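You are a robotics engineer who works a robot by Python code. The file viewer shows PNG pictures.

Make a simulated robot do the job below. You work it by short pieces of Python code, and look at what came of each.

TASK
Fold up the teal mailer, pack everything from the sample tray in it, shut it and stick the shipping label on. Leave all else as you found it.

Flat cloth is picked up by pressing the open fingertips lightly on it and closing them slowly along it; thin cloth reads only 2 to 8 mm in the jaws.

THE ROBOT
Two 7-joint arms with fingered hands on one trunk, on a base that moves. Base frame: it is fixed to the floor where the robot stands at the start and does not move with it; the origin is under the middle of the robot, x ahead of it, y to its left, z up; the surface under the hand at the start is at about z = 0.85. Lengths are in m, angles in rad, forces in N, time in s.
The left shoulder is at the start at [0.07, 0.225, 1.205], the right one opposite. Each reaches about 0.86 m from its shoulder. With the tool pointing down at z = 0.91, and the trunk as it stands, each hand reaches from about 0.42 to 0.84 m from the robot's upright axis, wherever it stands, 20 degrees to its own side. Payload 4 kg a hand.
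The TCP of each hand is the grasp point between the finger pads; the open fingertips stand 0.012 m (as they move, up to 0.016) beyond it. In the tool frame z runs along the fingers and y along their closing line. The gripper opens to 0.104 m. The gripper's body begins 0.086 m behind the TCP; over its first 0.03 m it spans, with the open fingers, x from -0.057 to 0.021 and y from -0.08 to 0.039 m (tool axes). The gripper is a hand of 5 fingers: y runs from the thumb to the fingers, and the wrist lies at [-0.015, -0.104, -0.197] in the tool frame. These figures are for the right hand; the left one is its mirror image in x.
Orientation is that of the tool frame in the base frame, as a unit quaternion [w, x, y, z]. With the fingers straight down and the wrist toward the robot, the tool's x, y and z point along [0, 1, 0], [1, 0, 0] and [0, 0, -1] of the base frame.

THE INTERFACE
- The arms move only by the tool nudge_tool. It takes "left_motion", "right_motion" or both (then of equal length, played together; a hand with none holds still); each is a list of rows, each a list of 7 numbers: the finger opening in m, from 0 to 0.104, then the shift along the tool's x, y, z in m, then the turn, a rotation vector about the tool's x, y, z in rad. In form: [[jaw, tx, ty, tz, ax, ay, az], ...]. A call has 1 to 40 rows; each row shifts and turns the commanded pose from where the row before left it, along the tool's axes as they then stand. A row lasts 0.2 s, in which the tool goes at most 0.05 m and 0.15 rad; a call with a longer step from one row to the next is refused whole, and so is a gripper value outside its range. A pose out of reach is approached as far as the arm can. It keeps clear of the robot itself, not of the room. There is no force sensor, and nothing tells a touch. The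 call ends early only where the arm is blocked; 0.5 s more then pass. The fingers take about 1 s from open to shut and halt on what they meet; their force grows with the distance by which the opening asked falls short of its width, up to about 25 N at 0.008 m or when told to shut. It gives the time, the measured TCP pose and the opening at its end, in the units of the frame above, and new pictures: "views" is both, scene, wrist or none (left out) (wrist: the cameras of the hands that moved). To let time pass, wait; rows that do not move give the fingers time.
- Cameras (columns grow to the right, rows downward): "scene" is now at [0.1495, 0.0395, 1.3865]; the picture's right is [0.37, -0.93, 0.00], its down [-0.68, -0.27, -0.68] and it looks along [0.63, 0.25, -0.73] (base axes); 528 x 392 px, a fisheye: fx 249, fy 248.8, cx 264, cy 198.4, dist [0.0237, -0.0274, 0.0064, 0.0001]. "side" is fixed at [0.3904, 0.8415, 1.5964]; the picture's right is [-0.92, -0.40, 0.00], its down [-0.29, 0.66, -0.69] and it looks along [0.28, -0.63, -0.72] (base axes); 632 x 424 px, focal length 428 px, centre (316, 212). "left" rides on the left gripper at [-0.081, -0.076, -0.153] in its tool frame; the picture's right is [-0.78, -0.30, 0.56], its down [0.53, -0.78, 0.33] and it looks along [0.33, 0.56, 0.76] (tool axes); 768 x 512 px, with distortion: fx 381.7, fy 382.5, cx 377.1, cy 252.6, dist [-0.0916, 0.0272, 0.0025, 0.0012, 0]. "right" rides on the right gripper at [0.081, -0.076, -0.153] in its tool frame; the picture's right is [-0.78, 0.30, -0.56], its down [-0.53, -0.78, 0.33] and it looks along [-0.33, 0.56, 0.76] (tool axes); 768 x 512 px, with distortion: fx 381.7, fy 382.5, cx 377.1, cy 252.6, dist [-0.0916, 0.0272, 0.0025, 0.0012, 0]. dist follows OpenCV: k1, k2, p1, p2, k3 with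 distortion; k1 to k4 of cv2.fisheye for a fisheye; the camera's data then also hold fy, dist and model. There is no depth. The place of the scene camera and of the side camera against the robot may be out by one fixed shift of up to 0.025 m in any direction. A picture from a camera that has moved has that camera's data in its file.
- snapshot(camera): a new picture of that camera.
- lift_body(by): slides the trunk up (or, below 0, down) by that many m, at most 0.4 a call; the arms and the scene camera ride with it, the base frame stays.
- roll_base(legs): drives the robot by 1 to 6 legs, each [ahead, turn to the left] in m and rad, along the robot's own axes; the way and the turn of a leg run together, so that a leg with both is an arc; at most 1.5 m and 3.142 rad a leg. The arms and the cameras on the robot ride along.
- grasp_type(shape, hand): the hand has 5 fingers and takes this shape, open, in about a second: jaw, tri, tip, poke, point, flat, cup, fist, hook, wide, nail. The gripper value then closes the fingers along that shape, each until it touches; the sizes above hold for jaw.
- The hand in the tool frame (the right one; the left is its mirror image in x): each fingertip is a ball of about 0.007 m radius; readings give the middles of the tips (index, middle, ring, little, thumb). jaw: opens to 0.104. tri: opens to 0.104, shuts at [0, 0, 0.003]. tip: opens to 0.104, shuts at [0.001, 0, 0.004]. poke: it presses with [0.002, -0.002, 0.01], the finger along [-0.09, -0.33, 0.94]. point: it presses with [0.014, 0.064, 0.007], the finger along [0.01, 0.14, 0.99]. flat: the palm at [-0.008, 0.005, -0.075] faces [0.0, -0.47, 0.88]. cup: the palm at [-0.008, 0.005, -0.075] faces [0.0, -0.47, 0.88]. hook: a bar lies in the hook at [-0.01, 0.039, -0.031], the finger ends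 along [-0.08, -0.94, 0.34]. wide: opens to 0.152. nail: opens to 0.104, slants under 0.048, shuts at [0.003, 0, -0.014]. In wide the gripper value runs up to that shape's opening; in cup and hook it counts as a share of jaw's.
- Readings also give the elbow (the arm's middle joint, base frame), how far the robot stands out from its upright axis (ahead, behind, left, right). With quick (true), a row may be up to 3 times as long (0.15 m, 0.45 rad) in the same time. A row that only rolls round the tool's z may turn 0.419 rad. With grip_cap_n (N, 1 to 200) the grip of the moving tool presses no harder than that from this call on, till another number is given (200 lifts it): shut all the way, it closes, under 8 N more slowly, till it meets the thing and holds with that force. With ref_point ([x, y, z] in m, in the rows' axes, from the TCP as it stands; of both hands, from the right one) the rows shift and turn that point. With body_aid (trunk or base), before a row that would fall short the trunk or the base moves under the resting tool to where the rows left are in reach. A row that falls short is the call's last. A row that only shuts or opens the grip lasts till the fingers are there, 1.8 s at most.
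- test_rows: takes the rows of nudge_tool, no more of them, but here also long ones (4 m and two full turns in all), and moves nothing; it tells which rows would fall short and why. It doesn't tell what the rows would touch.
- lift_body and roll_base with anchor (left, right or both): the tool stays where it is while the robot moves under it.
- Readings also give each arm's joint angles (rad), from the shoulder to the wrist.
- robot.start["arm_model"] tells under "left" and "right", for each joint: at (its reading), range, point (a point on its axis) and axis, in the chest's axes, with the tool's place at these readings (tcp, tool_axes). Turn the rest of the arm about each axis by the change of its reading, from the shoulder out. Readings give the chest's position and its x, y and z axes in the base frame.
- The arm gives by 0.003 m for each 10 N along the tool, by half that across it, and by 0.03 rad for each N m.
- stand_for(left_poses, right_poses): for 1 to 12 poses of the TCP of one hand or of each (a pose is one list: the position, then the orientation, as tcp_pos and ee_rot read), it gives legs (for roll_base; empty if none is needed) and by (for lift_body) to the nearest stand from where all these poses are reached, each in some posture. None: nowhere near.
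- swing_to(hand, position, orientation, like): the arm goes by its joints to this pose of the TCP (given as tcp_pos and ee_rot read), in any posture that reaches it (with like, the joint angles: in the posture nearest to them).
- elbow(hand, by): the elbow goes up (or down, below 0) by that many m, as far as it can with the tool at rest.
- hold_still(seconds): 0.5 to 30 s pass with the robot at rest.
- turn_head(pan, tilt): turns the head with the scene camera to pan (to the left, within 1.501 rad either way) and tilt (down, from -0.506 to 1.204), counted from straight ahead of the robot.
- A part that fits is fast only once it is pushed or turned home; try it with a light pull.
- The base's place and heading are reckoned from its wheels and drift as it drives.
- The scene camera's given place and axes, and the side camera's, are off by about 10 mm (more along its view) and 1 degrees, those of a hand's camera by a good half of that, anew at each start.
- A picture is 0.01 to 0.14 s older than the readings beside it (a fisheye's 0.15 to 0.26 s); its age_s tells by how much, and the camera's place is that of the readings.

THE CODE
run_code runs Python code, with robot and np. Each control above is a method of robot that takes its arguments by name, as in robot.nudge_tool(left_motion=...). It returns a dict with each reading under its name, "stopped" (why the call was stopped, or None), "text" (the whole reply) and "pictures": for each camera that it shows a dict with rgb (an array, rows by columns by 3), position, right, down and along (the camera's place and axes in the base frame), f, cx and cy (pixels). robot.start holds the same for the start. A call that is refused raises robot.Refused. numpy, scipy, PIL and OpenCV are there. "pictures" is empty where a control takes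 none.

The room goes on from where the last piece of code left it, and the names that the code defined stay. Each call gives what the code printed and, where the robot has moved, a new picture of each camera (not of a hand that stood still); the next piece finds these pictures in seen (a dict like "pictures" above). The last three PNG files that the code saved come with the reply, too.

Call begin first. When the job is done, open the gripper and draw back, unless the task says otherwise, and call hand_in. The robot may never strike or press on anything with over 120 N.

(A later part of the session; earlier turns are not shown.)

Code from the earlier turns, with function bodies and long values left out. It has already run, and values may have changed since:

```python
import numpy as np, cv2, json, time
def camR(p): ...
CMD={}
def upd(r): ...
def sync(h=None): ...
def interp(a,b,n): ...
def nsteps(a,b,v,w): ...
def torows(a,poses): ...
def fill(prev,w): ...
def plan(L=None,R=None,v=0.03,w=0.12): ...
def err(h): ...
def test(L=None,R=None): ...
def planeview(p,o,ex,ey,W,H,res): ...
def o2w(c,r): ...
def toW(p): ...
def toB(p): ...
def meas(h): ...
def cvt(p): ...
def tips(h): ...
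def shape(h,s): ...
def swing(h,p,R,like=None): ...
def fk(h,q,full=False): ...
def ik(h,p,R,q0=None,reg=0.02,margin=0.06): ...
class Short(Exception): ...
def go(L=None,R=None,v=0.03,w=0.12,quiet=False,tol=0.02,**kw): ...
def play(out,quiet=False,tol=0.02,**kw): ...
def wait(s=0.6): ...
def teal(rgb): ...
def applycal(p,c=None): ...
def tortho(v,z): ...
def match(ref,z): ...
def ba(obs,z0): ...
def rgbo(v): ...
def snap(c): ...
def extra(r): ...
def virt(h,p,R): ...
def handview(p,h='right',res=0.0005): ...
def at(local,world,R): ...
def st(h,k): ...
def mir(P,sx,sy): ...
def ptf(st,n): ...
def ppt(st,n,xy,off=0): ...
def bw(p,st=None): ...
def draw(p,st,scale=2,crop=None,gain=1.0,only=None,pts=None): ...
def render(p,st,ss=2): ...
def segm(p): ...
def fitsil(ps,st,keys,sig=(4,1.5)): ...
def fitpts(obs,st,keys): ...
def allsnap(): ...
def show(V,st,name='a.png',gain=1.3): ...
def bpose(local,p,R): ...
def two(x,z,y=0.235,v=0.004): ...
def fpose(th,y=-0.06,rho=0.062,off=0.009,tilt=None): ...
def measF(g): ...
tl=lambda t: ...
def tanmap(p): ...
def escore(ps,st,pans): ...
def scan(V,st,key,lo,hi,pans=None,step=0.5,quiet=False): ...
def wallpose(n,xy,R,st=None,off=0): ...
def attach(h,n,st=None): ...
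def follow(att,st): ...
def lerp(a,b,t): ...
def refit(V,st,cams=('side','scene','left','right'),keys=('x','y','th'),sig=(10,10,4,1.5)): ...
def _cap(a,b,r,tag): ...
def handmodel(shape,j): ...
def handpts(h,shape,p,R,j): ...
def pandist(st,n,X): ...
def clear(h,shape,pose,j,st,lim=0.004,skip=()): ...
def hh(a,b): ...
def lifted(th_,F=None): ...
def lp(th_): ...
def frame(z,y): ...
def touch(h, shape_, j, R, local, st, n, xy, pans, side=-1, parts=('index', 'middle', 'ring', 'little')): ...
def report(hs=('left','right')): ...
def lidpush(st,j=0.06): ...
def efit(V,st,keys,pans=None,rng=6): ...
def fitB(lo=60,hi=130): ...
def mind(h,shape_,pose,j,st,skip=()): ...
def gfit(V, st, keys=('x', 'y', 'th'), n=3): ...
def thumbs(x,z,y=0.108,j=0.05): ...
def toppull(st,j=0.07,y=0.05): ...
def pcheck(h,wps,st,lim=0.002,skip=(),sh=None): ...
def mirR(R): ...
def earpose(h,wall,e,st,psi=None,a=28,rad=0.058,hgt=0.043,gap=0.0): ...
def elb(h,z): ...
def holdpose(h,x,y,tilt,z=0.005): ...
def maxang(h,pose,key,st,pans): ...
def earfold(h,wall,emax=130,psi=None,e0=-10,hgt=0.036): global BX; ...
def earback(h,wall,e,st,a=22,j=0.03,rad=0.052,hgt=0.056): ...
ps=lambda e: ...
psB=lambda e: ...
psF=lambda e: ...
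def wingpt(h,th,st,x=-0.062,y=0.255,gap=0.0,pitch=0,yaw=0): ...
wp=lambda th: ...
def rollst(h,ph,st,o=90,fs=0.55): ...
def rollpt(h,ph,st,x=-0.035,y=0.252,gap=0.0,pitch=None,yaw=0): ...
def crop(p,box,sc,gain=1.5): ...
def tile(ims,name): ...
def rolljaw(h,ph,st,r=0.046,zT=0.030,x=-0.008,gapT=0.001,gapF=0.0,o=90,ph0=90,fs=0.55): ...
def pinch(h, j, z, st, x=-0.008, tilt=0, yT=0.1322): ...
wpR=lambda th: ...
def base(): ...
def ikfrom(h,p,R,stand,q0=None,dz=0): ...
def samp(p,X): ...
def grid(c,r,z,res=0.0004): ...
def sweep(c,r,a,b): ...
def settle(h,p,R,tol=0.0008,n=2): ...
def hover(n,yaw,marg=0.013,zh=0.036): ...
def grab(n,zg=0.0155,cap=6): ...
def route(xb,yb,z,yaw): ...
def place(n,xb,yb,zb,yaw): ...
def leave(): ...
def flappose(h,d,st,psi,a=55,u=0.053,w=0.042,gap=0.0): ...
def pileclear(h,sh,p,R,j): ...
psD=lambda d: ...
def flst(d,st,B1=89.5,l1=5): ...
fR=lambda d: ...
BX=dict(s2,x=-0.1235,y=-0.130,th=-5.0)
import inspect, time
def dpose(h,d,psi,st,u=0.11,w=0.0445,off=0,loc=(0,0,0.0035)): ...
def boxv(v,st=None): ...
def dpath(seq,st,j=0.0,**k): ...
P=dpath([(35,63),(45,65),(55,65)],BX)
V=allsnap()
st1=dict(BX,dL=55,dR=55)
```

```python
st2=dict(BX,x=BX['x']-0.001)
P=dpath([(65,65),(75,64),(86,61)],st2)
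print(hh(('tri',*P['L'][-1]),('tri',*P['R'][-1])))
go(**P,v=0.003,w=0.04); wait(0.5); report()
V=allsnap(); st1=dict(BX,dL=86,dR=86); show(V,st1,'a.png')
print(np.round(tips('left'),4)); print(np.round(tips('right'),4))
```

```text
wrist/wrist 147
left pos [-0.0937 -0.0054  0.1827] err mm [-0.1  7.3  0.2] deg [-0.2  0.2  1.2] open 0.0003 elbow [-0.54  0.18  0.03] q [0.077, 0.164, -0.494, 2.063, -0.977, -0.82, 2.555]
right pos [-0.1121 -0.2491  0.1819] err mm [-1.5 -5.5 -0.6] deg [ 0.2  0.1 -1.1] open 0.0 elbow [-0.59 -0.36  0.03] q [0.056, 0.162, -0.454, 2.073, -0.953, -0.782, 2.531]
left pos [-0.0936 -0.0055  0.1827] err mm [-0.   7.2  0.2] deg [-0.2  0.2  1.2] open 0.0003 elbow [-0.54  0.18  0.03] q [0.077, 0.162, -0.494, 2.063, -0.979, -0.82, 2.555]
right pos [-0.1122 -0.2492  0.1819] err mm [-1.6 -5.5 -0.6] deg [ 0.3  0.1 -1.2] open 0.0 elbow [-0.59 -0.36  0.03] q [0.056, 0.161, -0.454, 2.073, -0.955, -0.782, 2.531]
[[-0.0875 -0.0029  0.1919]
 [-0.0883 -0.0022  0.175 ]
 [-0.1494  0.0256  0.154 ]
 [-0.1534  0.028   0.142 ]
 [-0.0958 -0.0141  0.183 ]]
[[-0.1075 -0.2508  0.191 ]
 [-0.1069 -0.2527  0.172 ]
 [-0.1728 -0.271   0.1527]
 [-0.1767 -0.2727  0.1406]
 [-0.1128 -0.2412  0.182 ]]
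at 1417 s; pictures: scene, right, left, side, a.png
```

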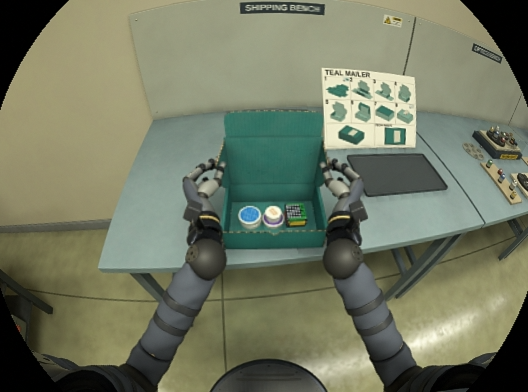

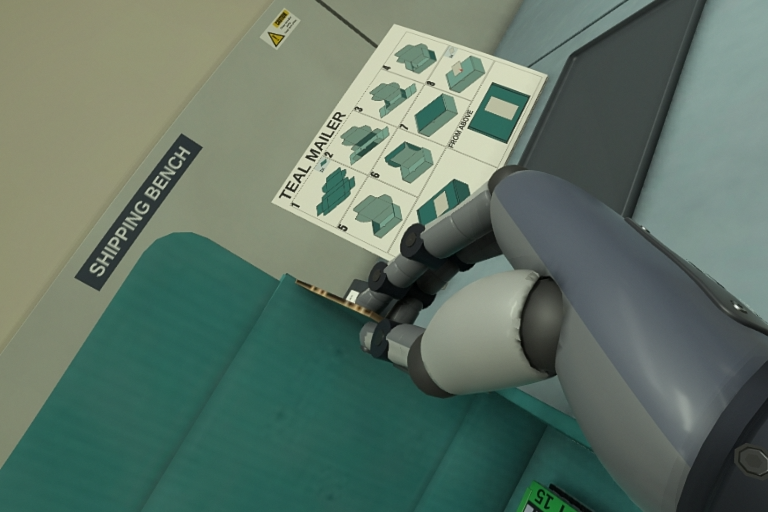

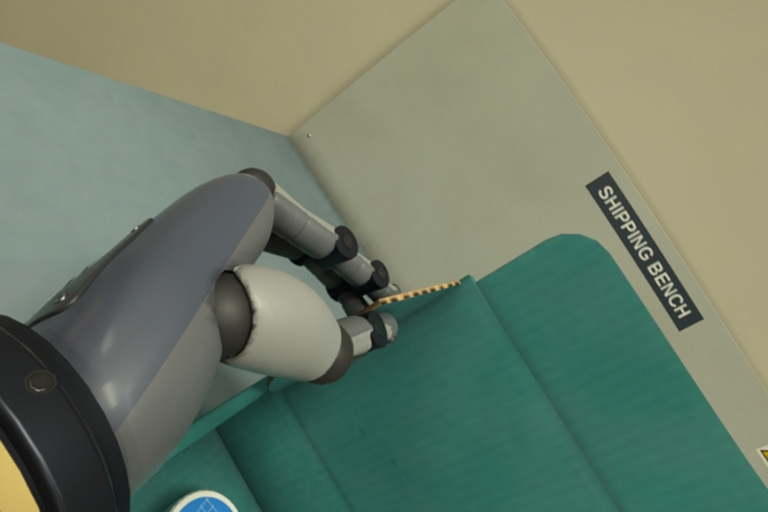

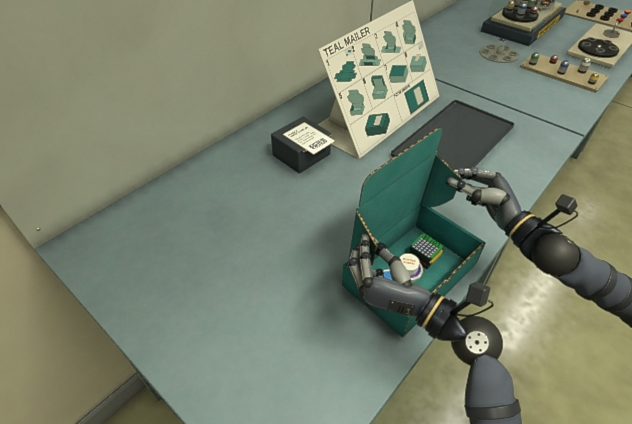

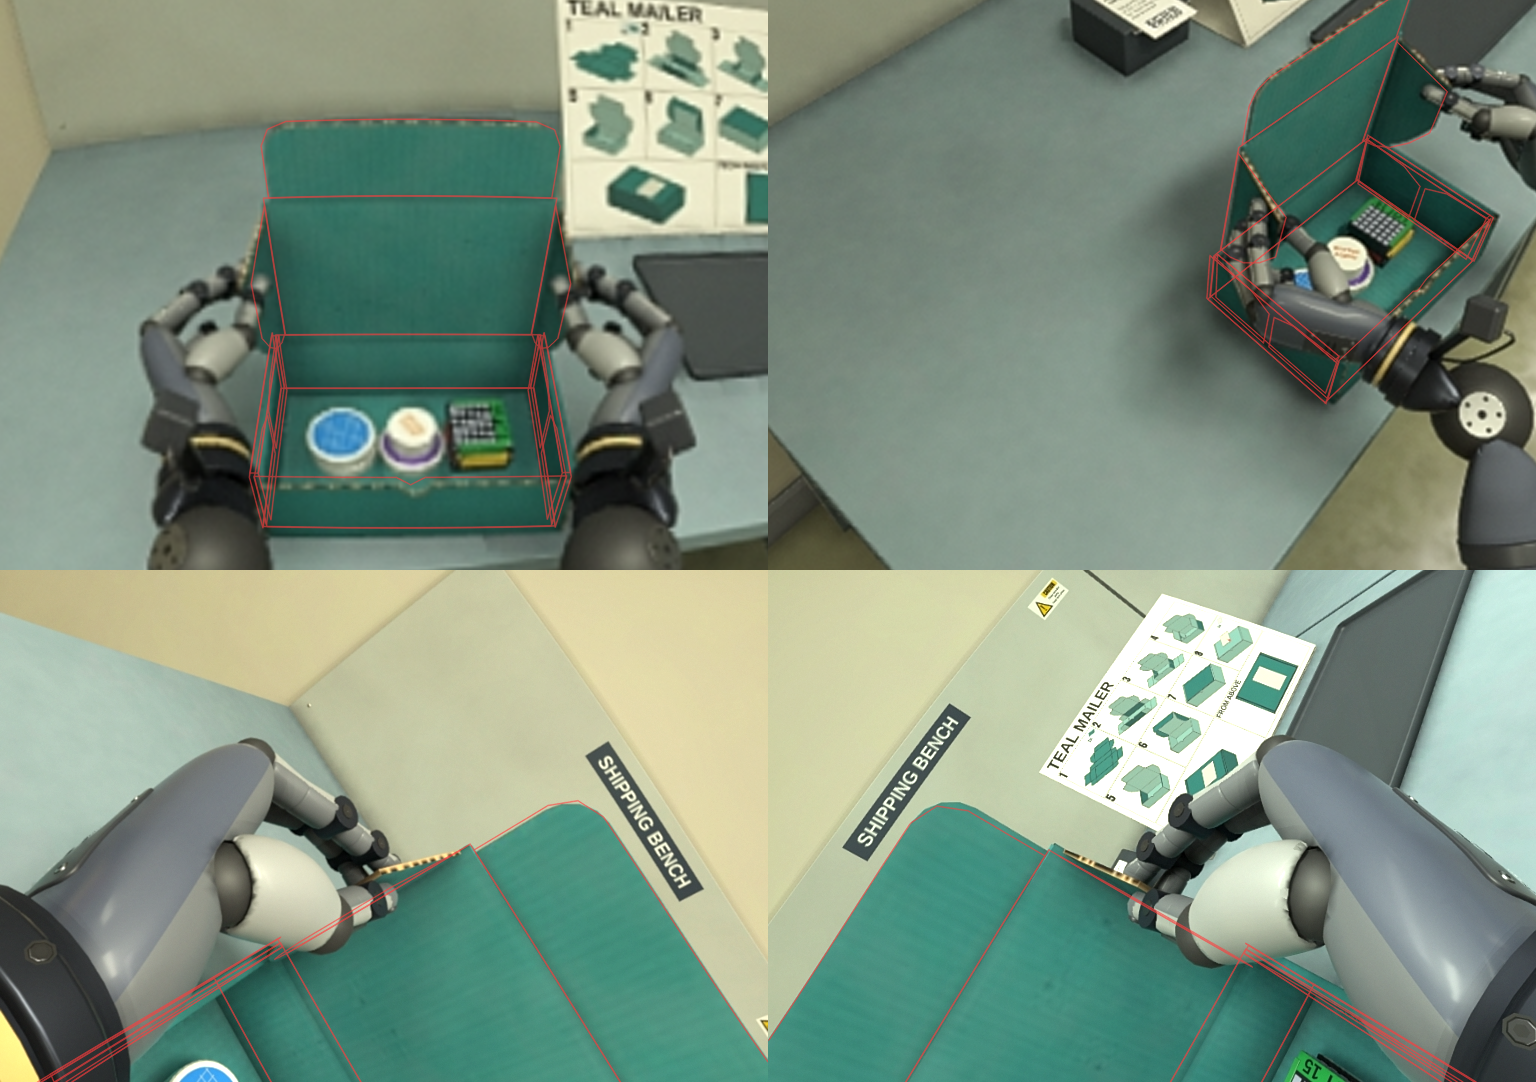

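```python
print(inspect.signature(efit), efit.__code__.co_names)
s=dict(BX,dL=77,dR=77,x=BX['x']-0.005)
s=gfit(V,s,keys=('x','y','th','lid','dL','dR')); print({k:round(s[k],4) for k in ('x','y','th','lid','dL','dR')})
show(V,s,'a.png')
for h,n in [('left','dL'),('right','dR')]:
    R,t=ptf(s,n)
    print(h,np.round((tips(h)[[0,1,4]]-t)@R,4))
```

```text
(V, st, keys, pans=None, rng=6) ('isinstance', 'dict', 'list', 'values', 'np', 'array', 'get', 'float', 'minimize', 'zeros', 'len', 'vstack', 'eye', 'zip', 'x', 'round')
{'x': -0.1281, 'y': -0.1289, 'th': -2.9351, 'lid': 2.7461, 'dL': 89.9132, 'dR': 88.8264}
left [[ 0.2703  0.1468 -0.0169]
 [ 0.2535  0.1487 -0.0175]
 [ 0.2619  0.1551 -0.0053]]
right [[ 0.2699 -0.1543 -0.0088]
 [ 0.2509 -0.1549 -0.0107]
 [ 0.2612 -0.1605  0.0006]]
at 1417 s; pictures: a.png
```

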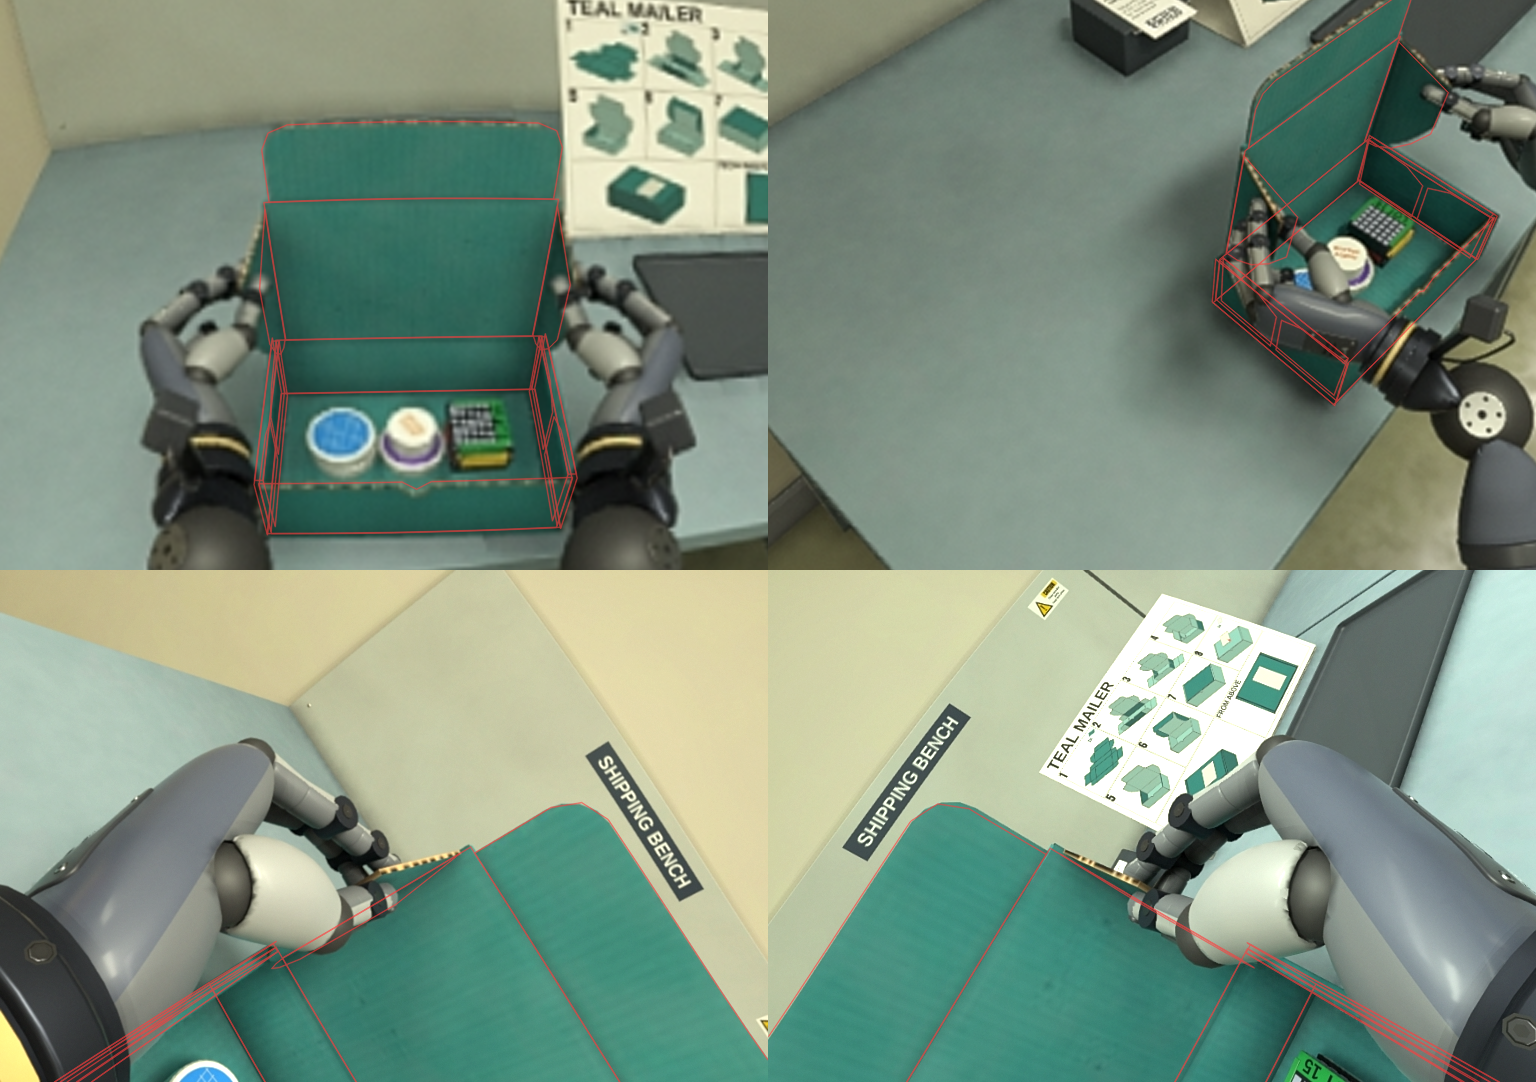

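```python
st3=dict(BX,x=-0.127,y=-0.128,th=-3.5,lid=2.8)
def fpush(h,d,psi,j,w,st,u=0.11):
    return (*dpose(h,d,psi,st,u=u,w=w,off=-0.0075,loc=(0,j/2+0.007,0.0035)),j)
seq=[(85,60,0.01,0.0415),(86,58,0.025,0.041),(90,56,0.04,0.0405),(100,53,0.04,0.0395),(112,50,0.04,0.0385)]
P={'L':[fpush('left',*a,st3) for a in seq],'R':[fpush('right',*a,st3) for a in seq]}
print(np.round(P['L'][0][0]-CMD['left'][0],4),np.round(P['R'][0][0]-CMD['right'][0],4))
for i,a in enumerate(seq):
    sa=dict(st3,dL=a[0],dR=a[0])
    print(a,hh(('tri',*P['L'][i]),('tri',*P['R'][i])),clear('left','tri',P['L'][i][:2],a[2],sa,0.004))
print(test(**P))
```

```text
[-0.0059 -0.0034 -0.    ] [-0.0028  0.0012 -0.    ]
(85, 60, 0.01, 0.0415) wrist/wrist 150 ['indextip-dL -2', 'middletip-dL -2']
(86, 58, 0.025, 0.041) wrist/wrist 152 ['indextip-dL -2', 'middletip-dL -2']
(90, 56, 0.04, 0.0405) thumbtip/thumbtip 132 ['indextip-dL -2', 'middletip-dL -2']
(100, 53, 0.04, 0.0395) thumbtip/thumbtip 121 ['indextip-dL -2', 'middletip-dL -2']
(112, 50, 0.04, 0.0385) thumbtip/thumbtip 109 ['indextip-dL -2', 'middletip-dL -2']
every row is in reach
left fingertips at the last pose, as now bent (base frame): [[0.452, 0.354, 1.041], [0.452, 0.356, 1.024], [0.414, 0.413, 1.003], [0.412, 0.416, 0.991], [0.44, 0.35, 1.033]]
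right fingertips at the last pose, as now bent (base frame): [[0.383, 0.198, 1.041], [0.383, 0.196, 1.023], [0.315, 0.186, 1.003], [0.311, 0.184, 0.991], [0.379, 0.209, 1.032]]
at 1417 s; pictures: scene, side
```

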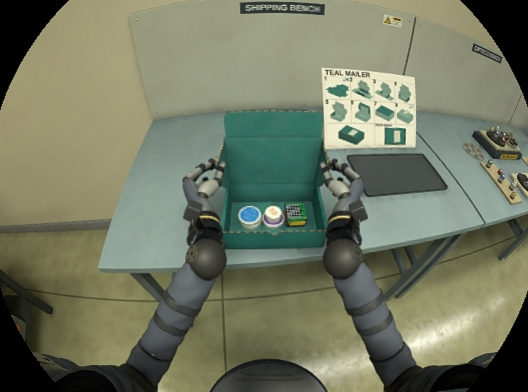

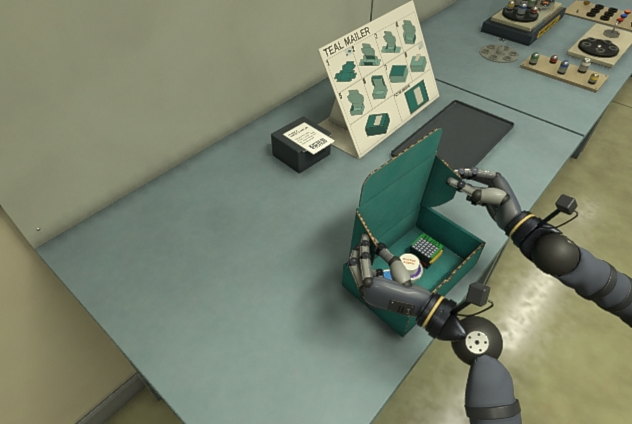

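```python
go(L=P['L'][:4],R=P['R'][:4],v=0.003,w=0.04); wait(0.5); report()
V=allsnap(); sa=dict(st3,dL=97,dR=97); show(V,sa,'a.png')
def flapang(st):
    o={}
    for h,n in [('left','dL'),('right','dR')]:
        R,t=ptf(dict(st,dL=0,dR=0),n); q=((tips(h)[[0,1]]-t)@R).mean(0)
        y=abs(q[1])-0.111; z=q[2]; r=np.hypot(y,z)
        o[n]=(round(np.degrees(np.arctan2(z,y)+np.arcsin(0.0075/r)),1),round(np.sqrt(r*r-0.0075**2),4))
    return o
print(flapang(st3))
```

```text
left pos [-0.1113 -0.0371  0.1814] err mm [-1.  -0.3 -0.4] deg [-0.1  0.2  0.2] open 0.0412 elbow [-0.55  0.2   0.03] q [0.066, 0.215, -0.536, 2.101, -0.876, -0.75, 2.51]
right pos [-0.1231 -0.2204  0.1818] err mm [-1.6  0.2 -0. ] deg [ 0.1  0.1 -0.2] open 0.04 elbow [-0.59 -0.39  0.03] q [0.058, 0.257, -0.496, 2.112, -0.812, -0.705, 2.496]
left pos [-0.111  -0.0375  0.1813] err mm [-0.7 -0.7 -0.5] deg [0.1 0.2 0.2] open 0.0404 elbow [-0.55  0.2   0.03] q [0.066, 0.215, -0.536, 2.1, -0.876, -0.747, 2.51]
right pos [-0.1232 -0.2204  0.1817] err mm [-1.7  0.2 -0.1] deg [ 0.1  0.1 -0.2] open 0.0403 elbow [-0.59 -0.39  0.03] q [0.058, 0.257, -0.496, 2.112, -0.81, -0.705, 2.496]
{'dL': (np.float64(101.7), np.float64(0.0405)), 'dR': (np.float64(99.9), np.float64(0.0419))}
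at 1420 s; pictures: scene, right, left, side, a.png
```

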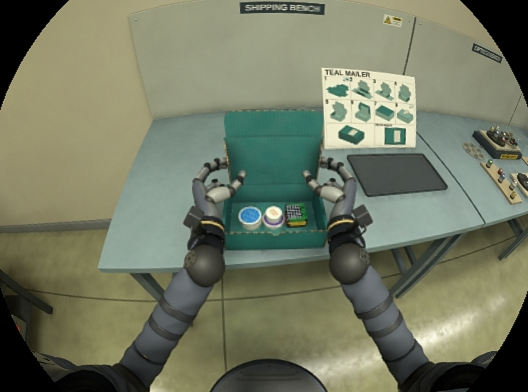

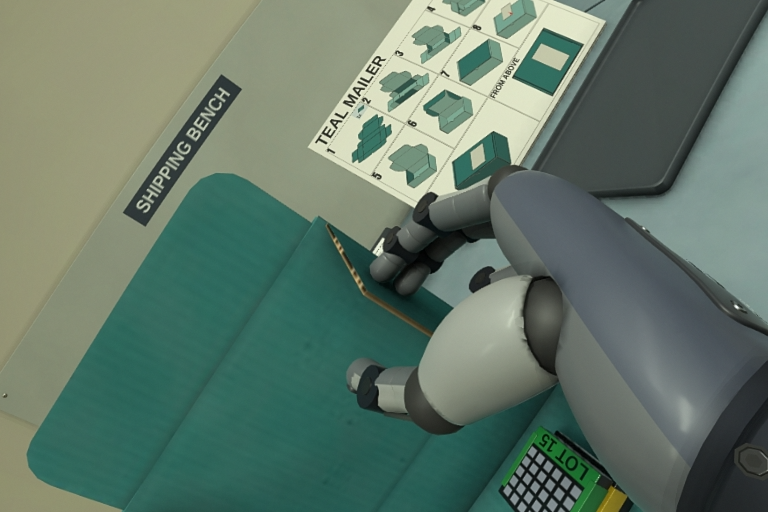

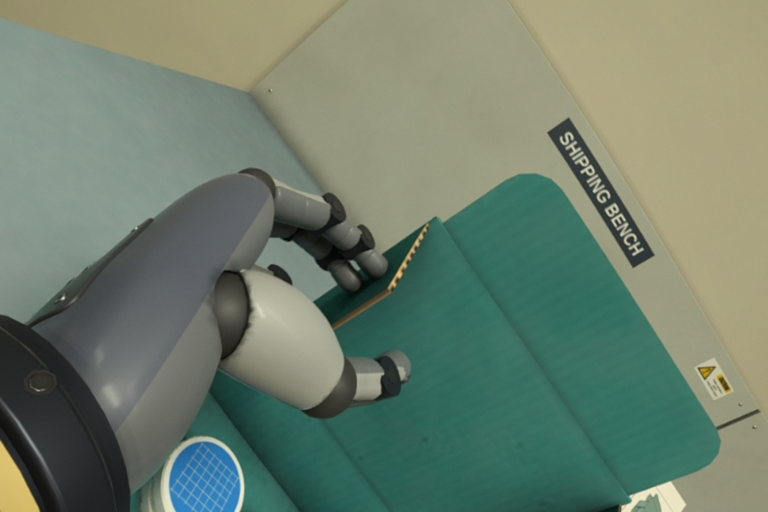

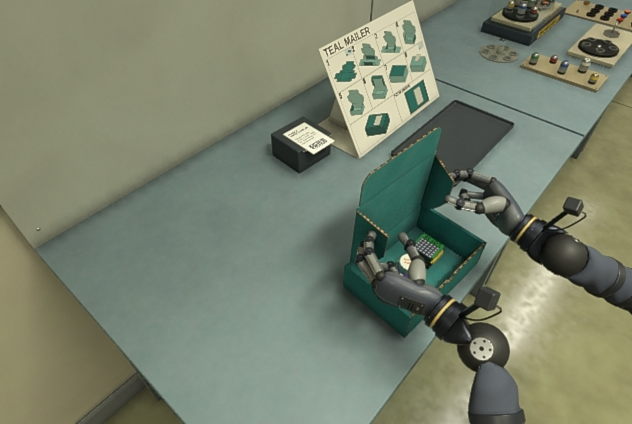

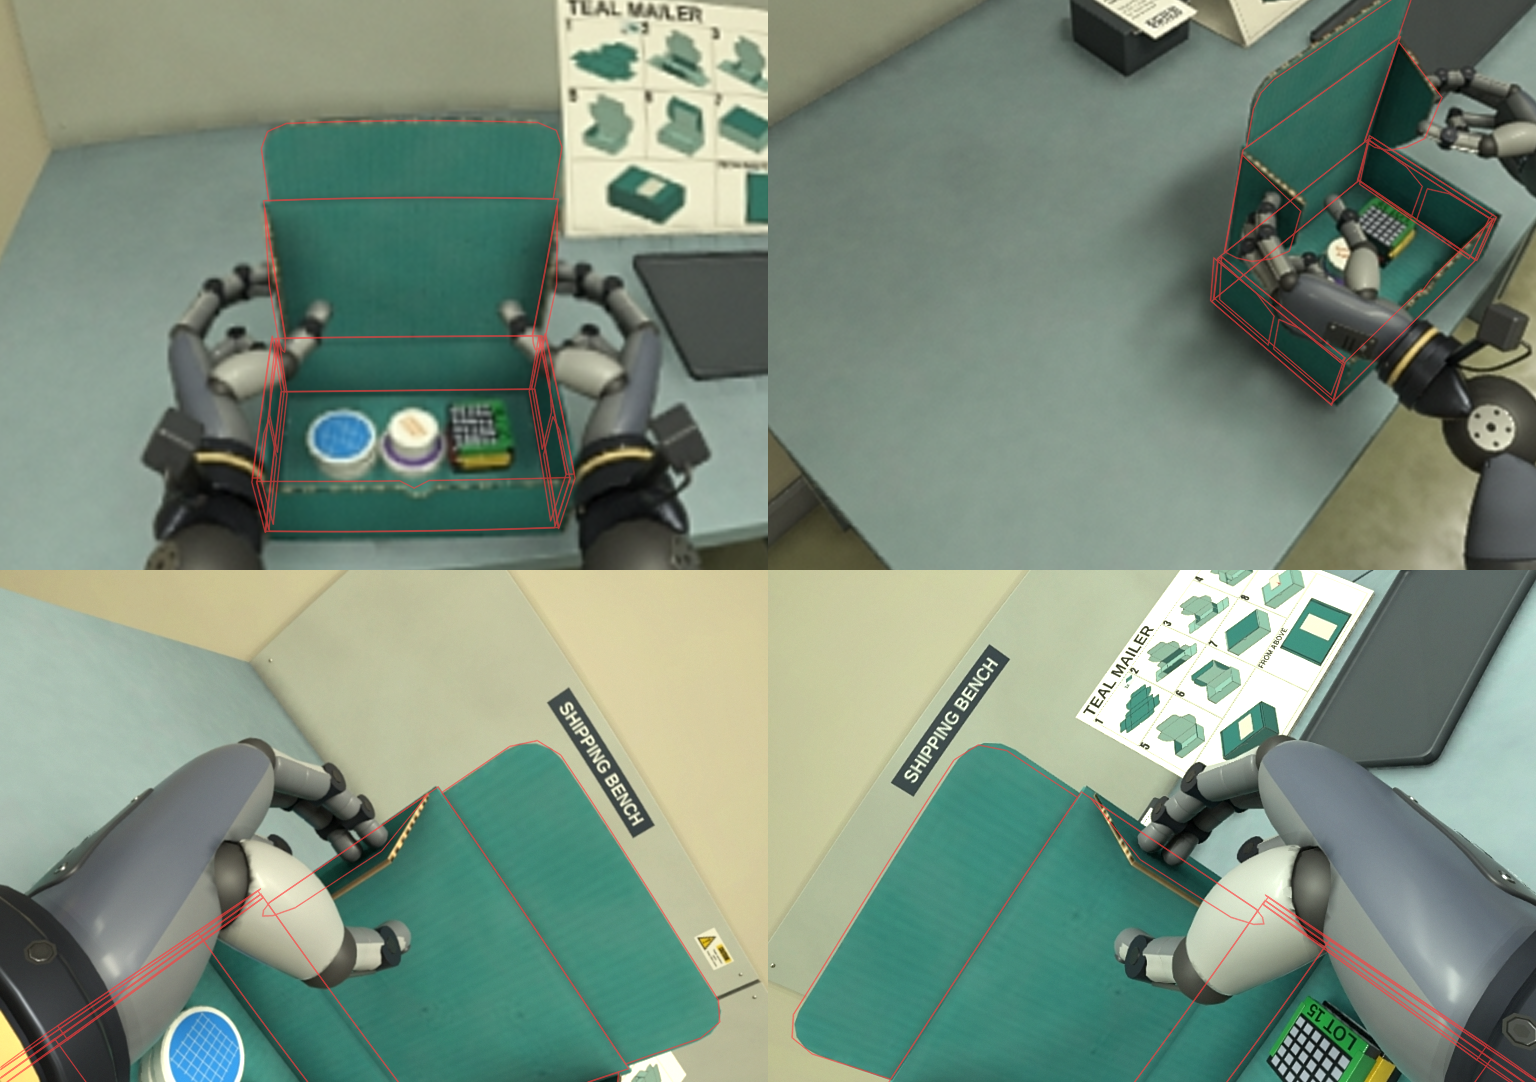

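```python
def fp2(seq,st): return {'L':[fpush('left',*a,st) for a in seq],'R':[fpush('right',*a,st) for a in seq]}
go(**fp2([(108,51,0.04,0.039),(116,49,0.04,0.0385)],st3),v=0.003,w=0.04); wait(1.0); print(flapang(st3))
V1=allsnap()
go(**fp2([(100,52,0.04,0.0395),(85,54,0.04,0.041),(68,55,0.05,0.042)],st3),v=0.004,w=0.04); wait(1.0); print(flapang(st3))
V=allsnap()
for k in ('dL','dR'):
    print(k, scan(V,dict(st3,dL=85,dR=85),k,60,120,pans=[k]))
show(V,dict(st3,dL=85,dR=85),'a.png')
```

```text
left pos [-0.11   -0.047   0.1826] err mm [-0.2 -0.9  0.7] deg [0.1 0.  0. ] open 0.0412 elbow [-0.53  0.21  0.03] q [0.098, 0.267, -0.557, 2.098, -0.803, -0.721, 2.505]
right pos [-0.1207 -0.2112  0.1825] err mm [-0.8  0.2  0.6] deg [ 0.   0.1 -0.1] open 0.039 elbow [-0.58 -0.4   0.04] q [0.082, 0.298, -0.508, 2.108, -0.733, -0.665, 2.485]
{'dL': (np.float64(117.7), np.float64(0.0382)), 'dR': (np.float64(118.2), np.float64(0.0394))}
left pos [-0.1056 -0.0192  0.182 ] err mm [1.7 0.3 0.1] deg [-0.2  0.1  0.1] open 0.0496 elbow [-0.55  0.2   0.03] q [0.059, 0.227, -0.506, 2.108, -0.876, -0.757, 2.522]
right pos [-0.122  -0.2377  0.1819] err mm [-1.3  0.3 -0. ] deg [-0.2 -0.   0.1] open 0.0478 elbow [-0.59 -0.39  0.03] q [0.049, 0.264, -0.461, 2.114, -0.81, -0.703, 2.499]
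{'dL': (np.float64(67.1), np.float64(0.0407)), 'dR': (np.float64(69.6), np.float64(0.0431))}
scan dL 81.5 score 0.150 median 0.028
dL 81.5
scan dR 77.5 score 0.048 median 0.015
dR 77.5
at 1426 s; pictures: scene, right, left, side, a.png
```

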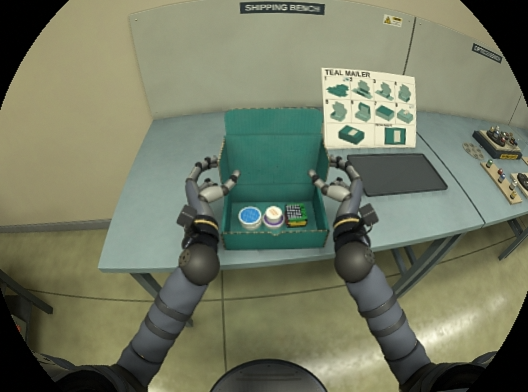

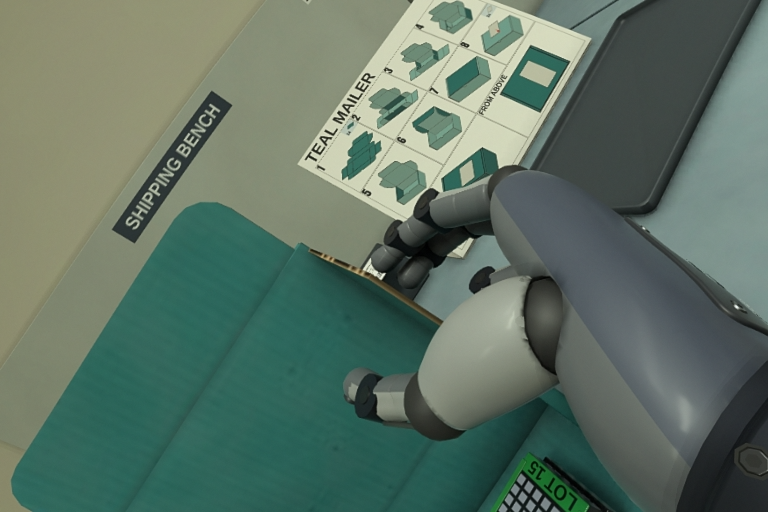

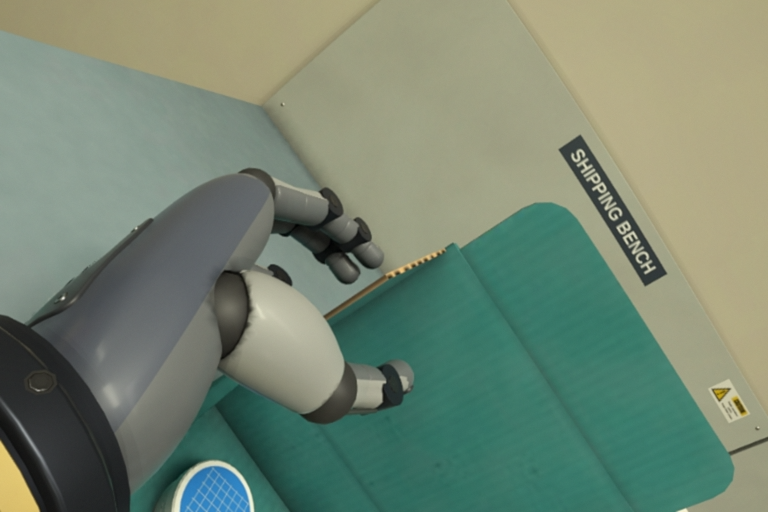

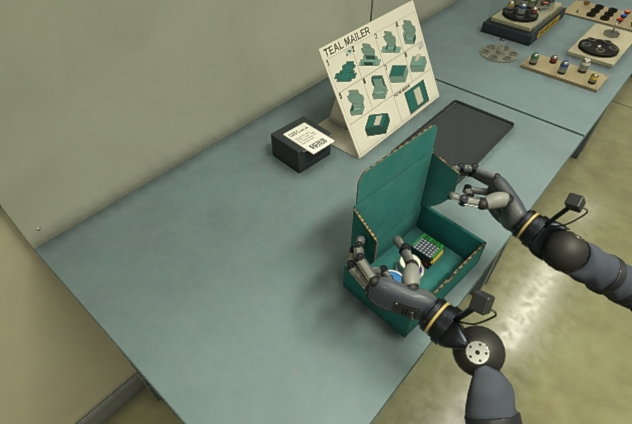

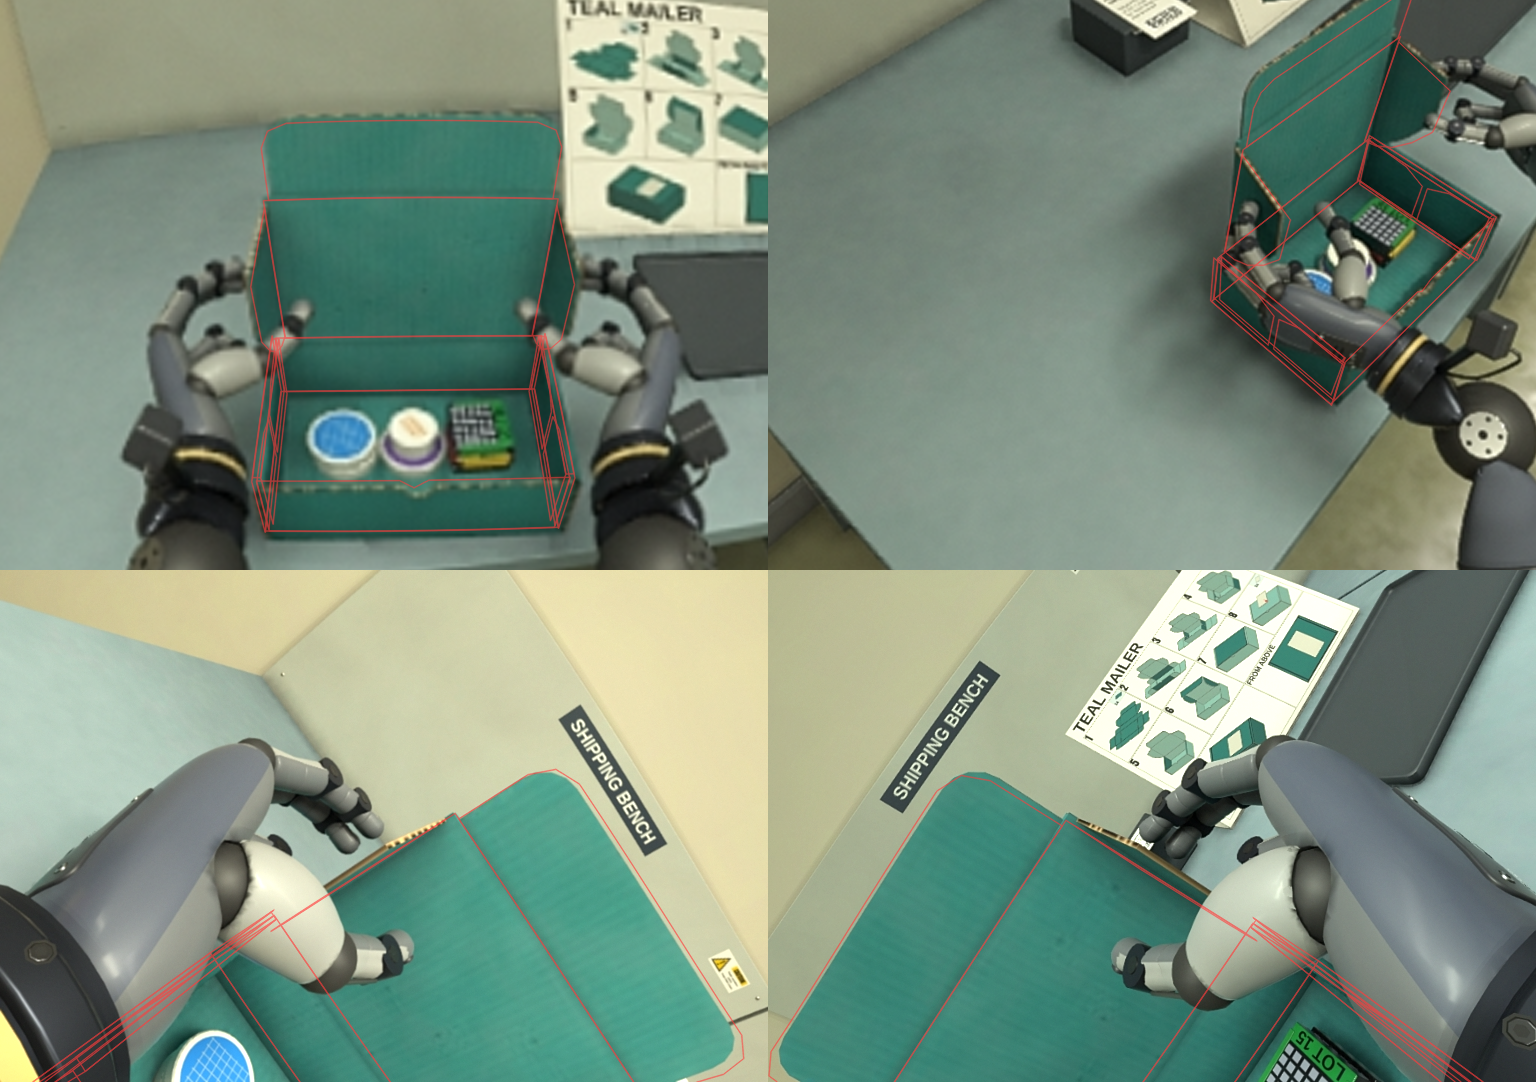

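```python
s=dict(st3,dL=80,dR=79,lid=1)
s=gfit(V,s,keys=('x','y','th','lid')); print({k:round(s[k],4) for k in ('x','y','th','lid','dL','dR')})
for k in ('dL','dR'): scan(V,s,k,60,120,pans=[k])
s1=gfit(V1,dict(st3,dL=117,dR=117),keys=('x','y','th','lid')); print({k:round(s1[k],4) for k in ('x','y','th','lid')})
for k in ('dL','dR'): scan(V1,s1,k,90,135,pans=[k])
show(V1,s1,'a.png')
```

```text
{'x': -0.1297, 'y': -0.1301, 'th': -2.3668, 'lid': -0.9537, 'dL': 80, 'dR': 79}
scan dL 80.0 score 0.166 median 0.026
scan dR 79.5 score 0.065 median 0.015
{'x': -0.1299, 'y': -0.1295, 'th': -2.756, 'lid': -0.7962}
scan dL 116.5 score 0.243 median 0.055
scan dR 116.0 score 0.226 median 0.031
at 1426 s; pictures: a.png
```

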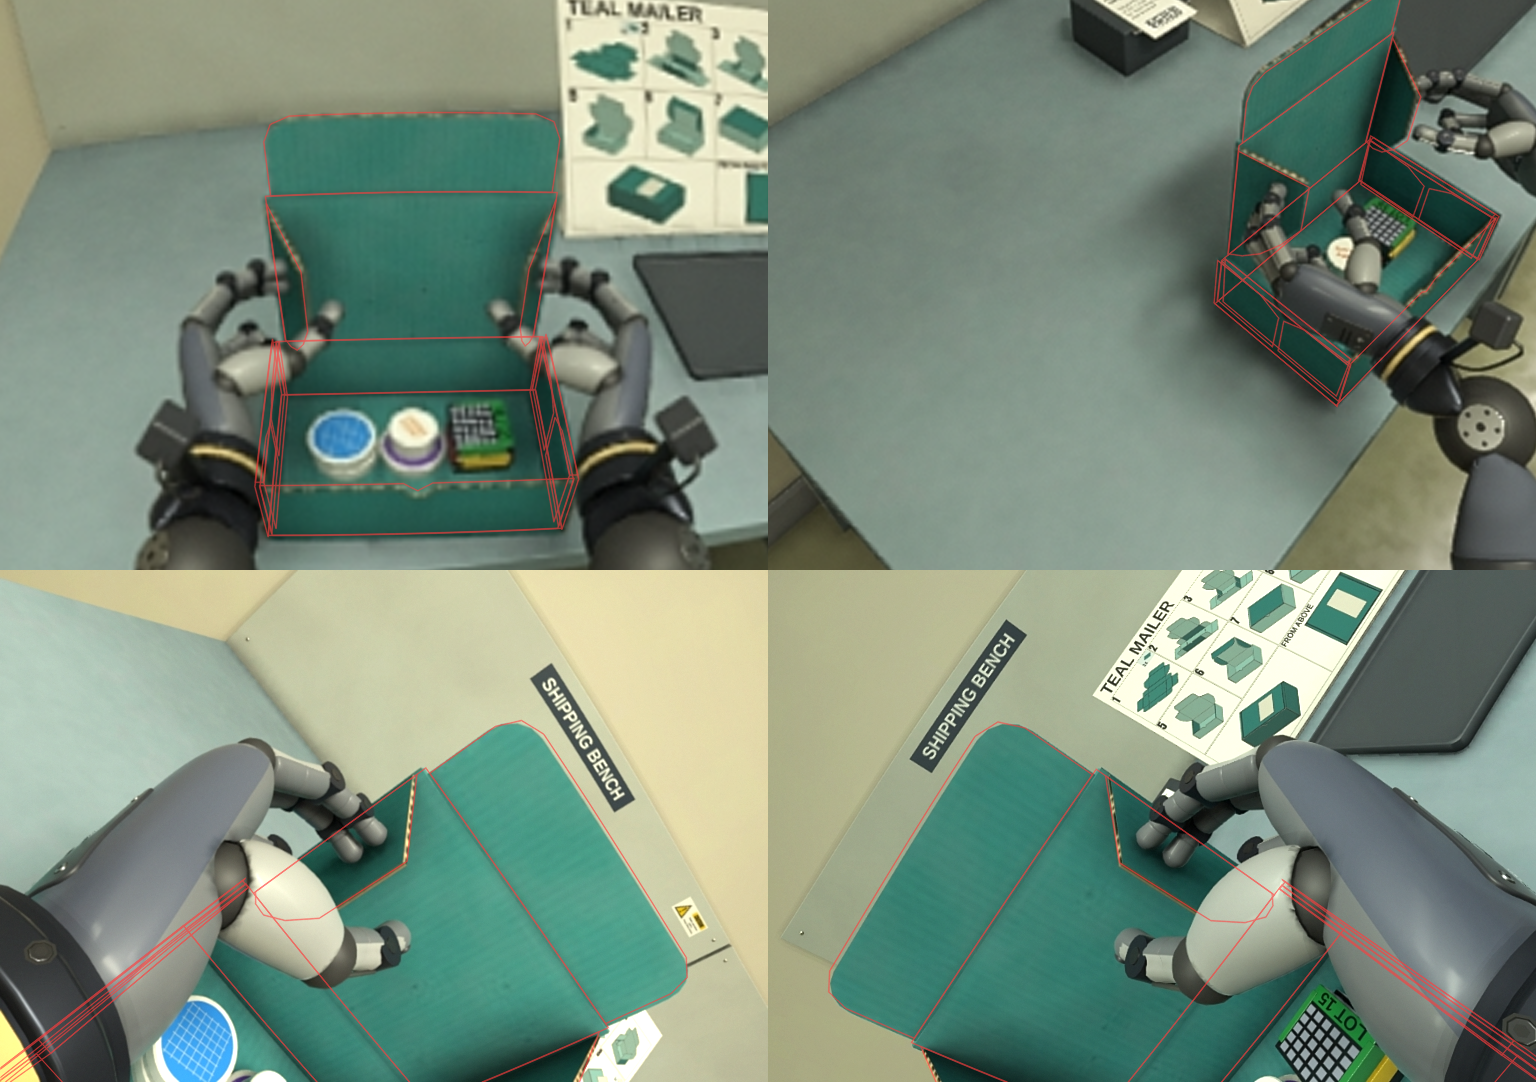

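```python
st4=dict(s,x=-0.1298,y=-0.1296,th=-2.6,lid=0.0)
go(**fp2([(72,55,0.04,0.040),(100,52,0.04,0.039),(116,49,0.04,0.038),(122,48,0.04,0.038)],st4),v=0.006,w=0.05); wait(0.5); print(flapang(st4))
V1=allsnap()
s1=gfit(V1,dict(st4,dL=122,dR=122),keys=('x','y','th','lid')); print({k:round(s1[k],4) for k in ('x','y','th','lid')})
for k in ('dL','dR'): s1[k]=scan(V1,s1,k,90,135,pans=[k])
print(flapang(s1))
show(V1,s1,'a.png')
```

```text
left pos [-0.107  -0.0507  0.1859] err mm [0.5 0.3 0.9] deg [ 0.3 -0.1  0.4] open 0.0404 elbow [-0.53  0.21  0.04] q [0.127, 0.258, -0.565, 2.114, -0.714, -0.785, 2.429]
right pos [-0.1161 -0.2082  0.1836] err mm [-1.5  1.6 -1.4] deg [ 0.   0.1 -0.2] open 0.0407 elbow [-0.57 -0.41  0.04] q [0.131, 0.342, -0.524, 2.122, -0.597, -0.716, 2.423]
{'dL': (np.float64(122.9), np.float64(0.037)), 'dR': (np.float64(120.0), np.float64(0.0389))}
{'x': -0.1298, 'y': -0.1293, 'th': -2.6985, 'lid': -2.1624}
scan dL 122.0 score 0.273 median 0.056
scan dR 119.0 score 0.256 median 0.034
{'dL': (np.float64(119.9), np.float64(0.0412)), 'dR': (np.float64(117.0), np.float64(0.0426))}
at 1428 s; pictures: scene, right, left, side, a.png
```

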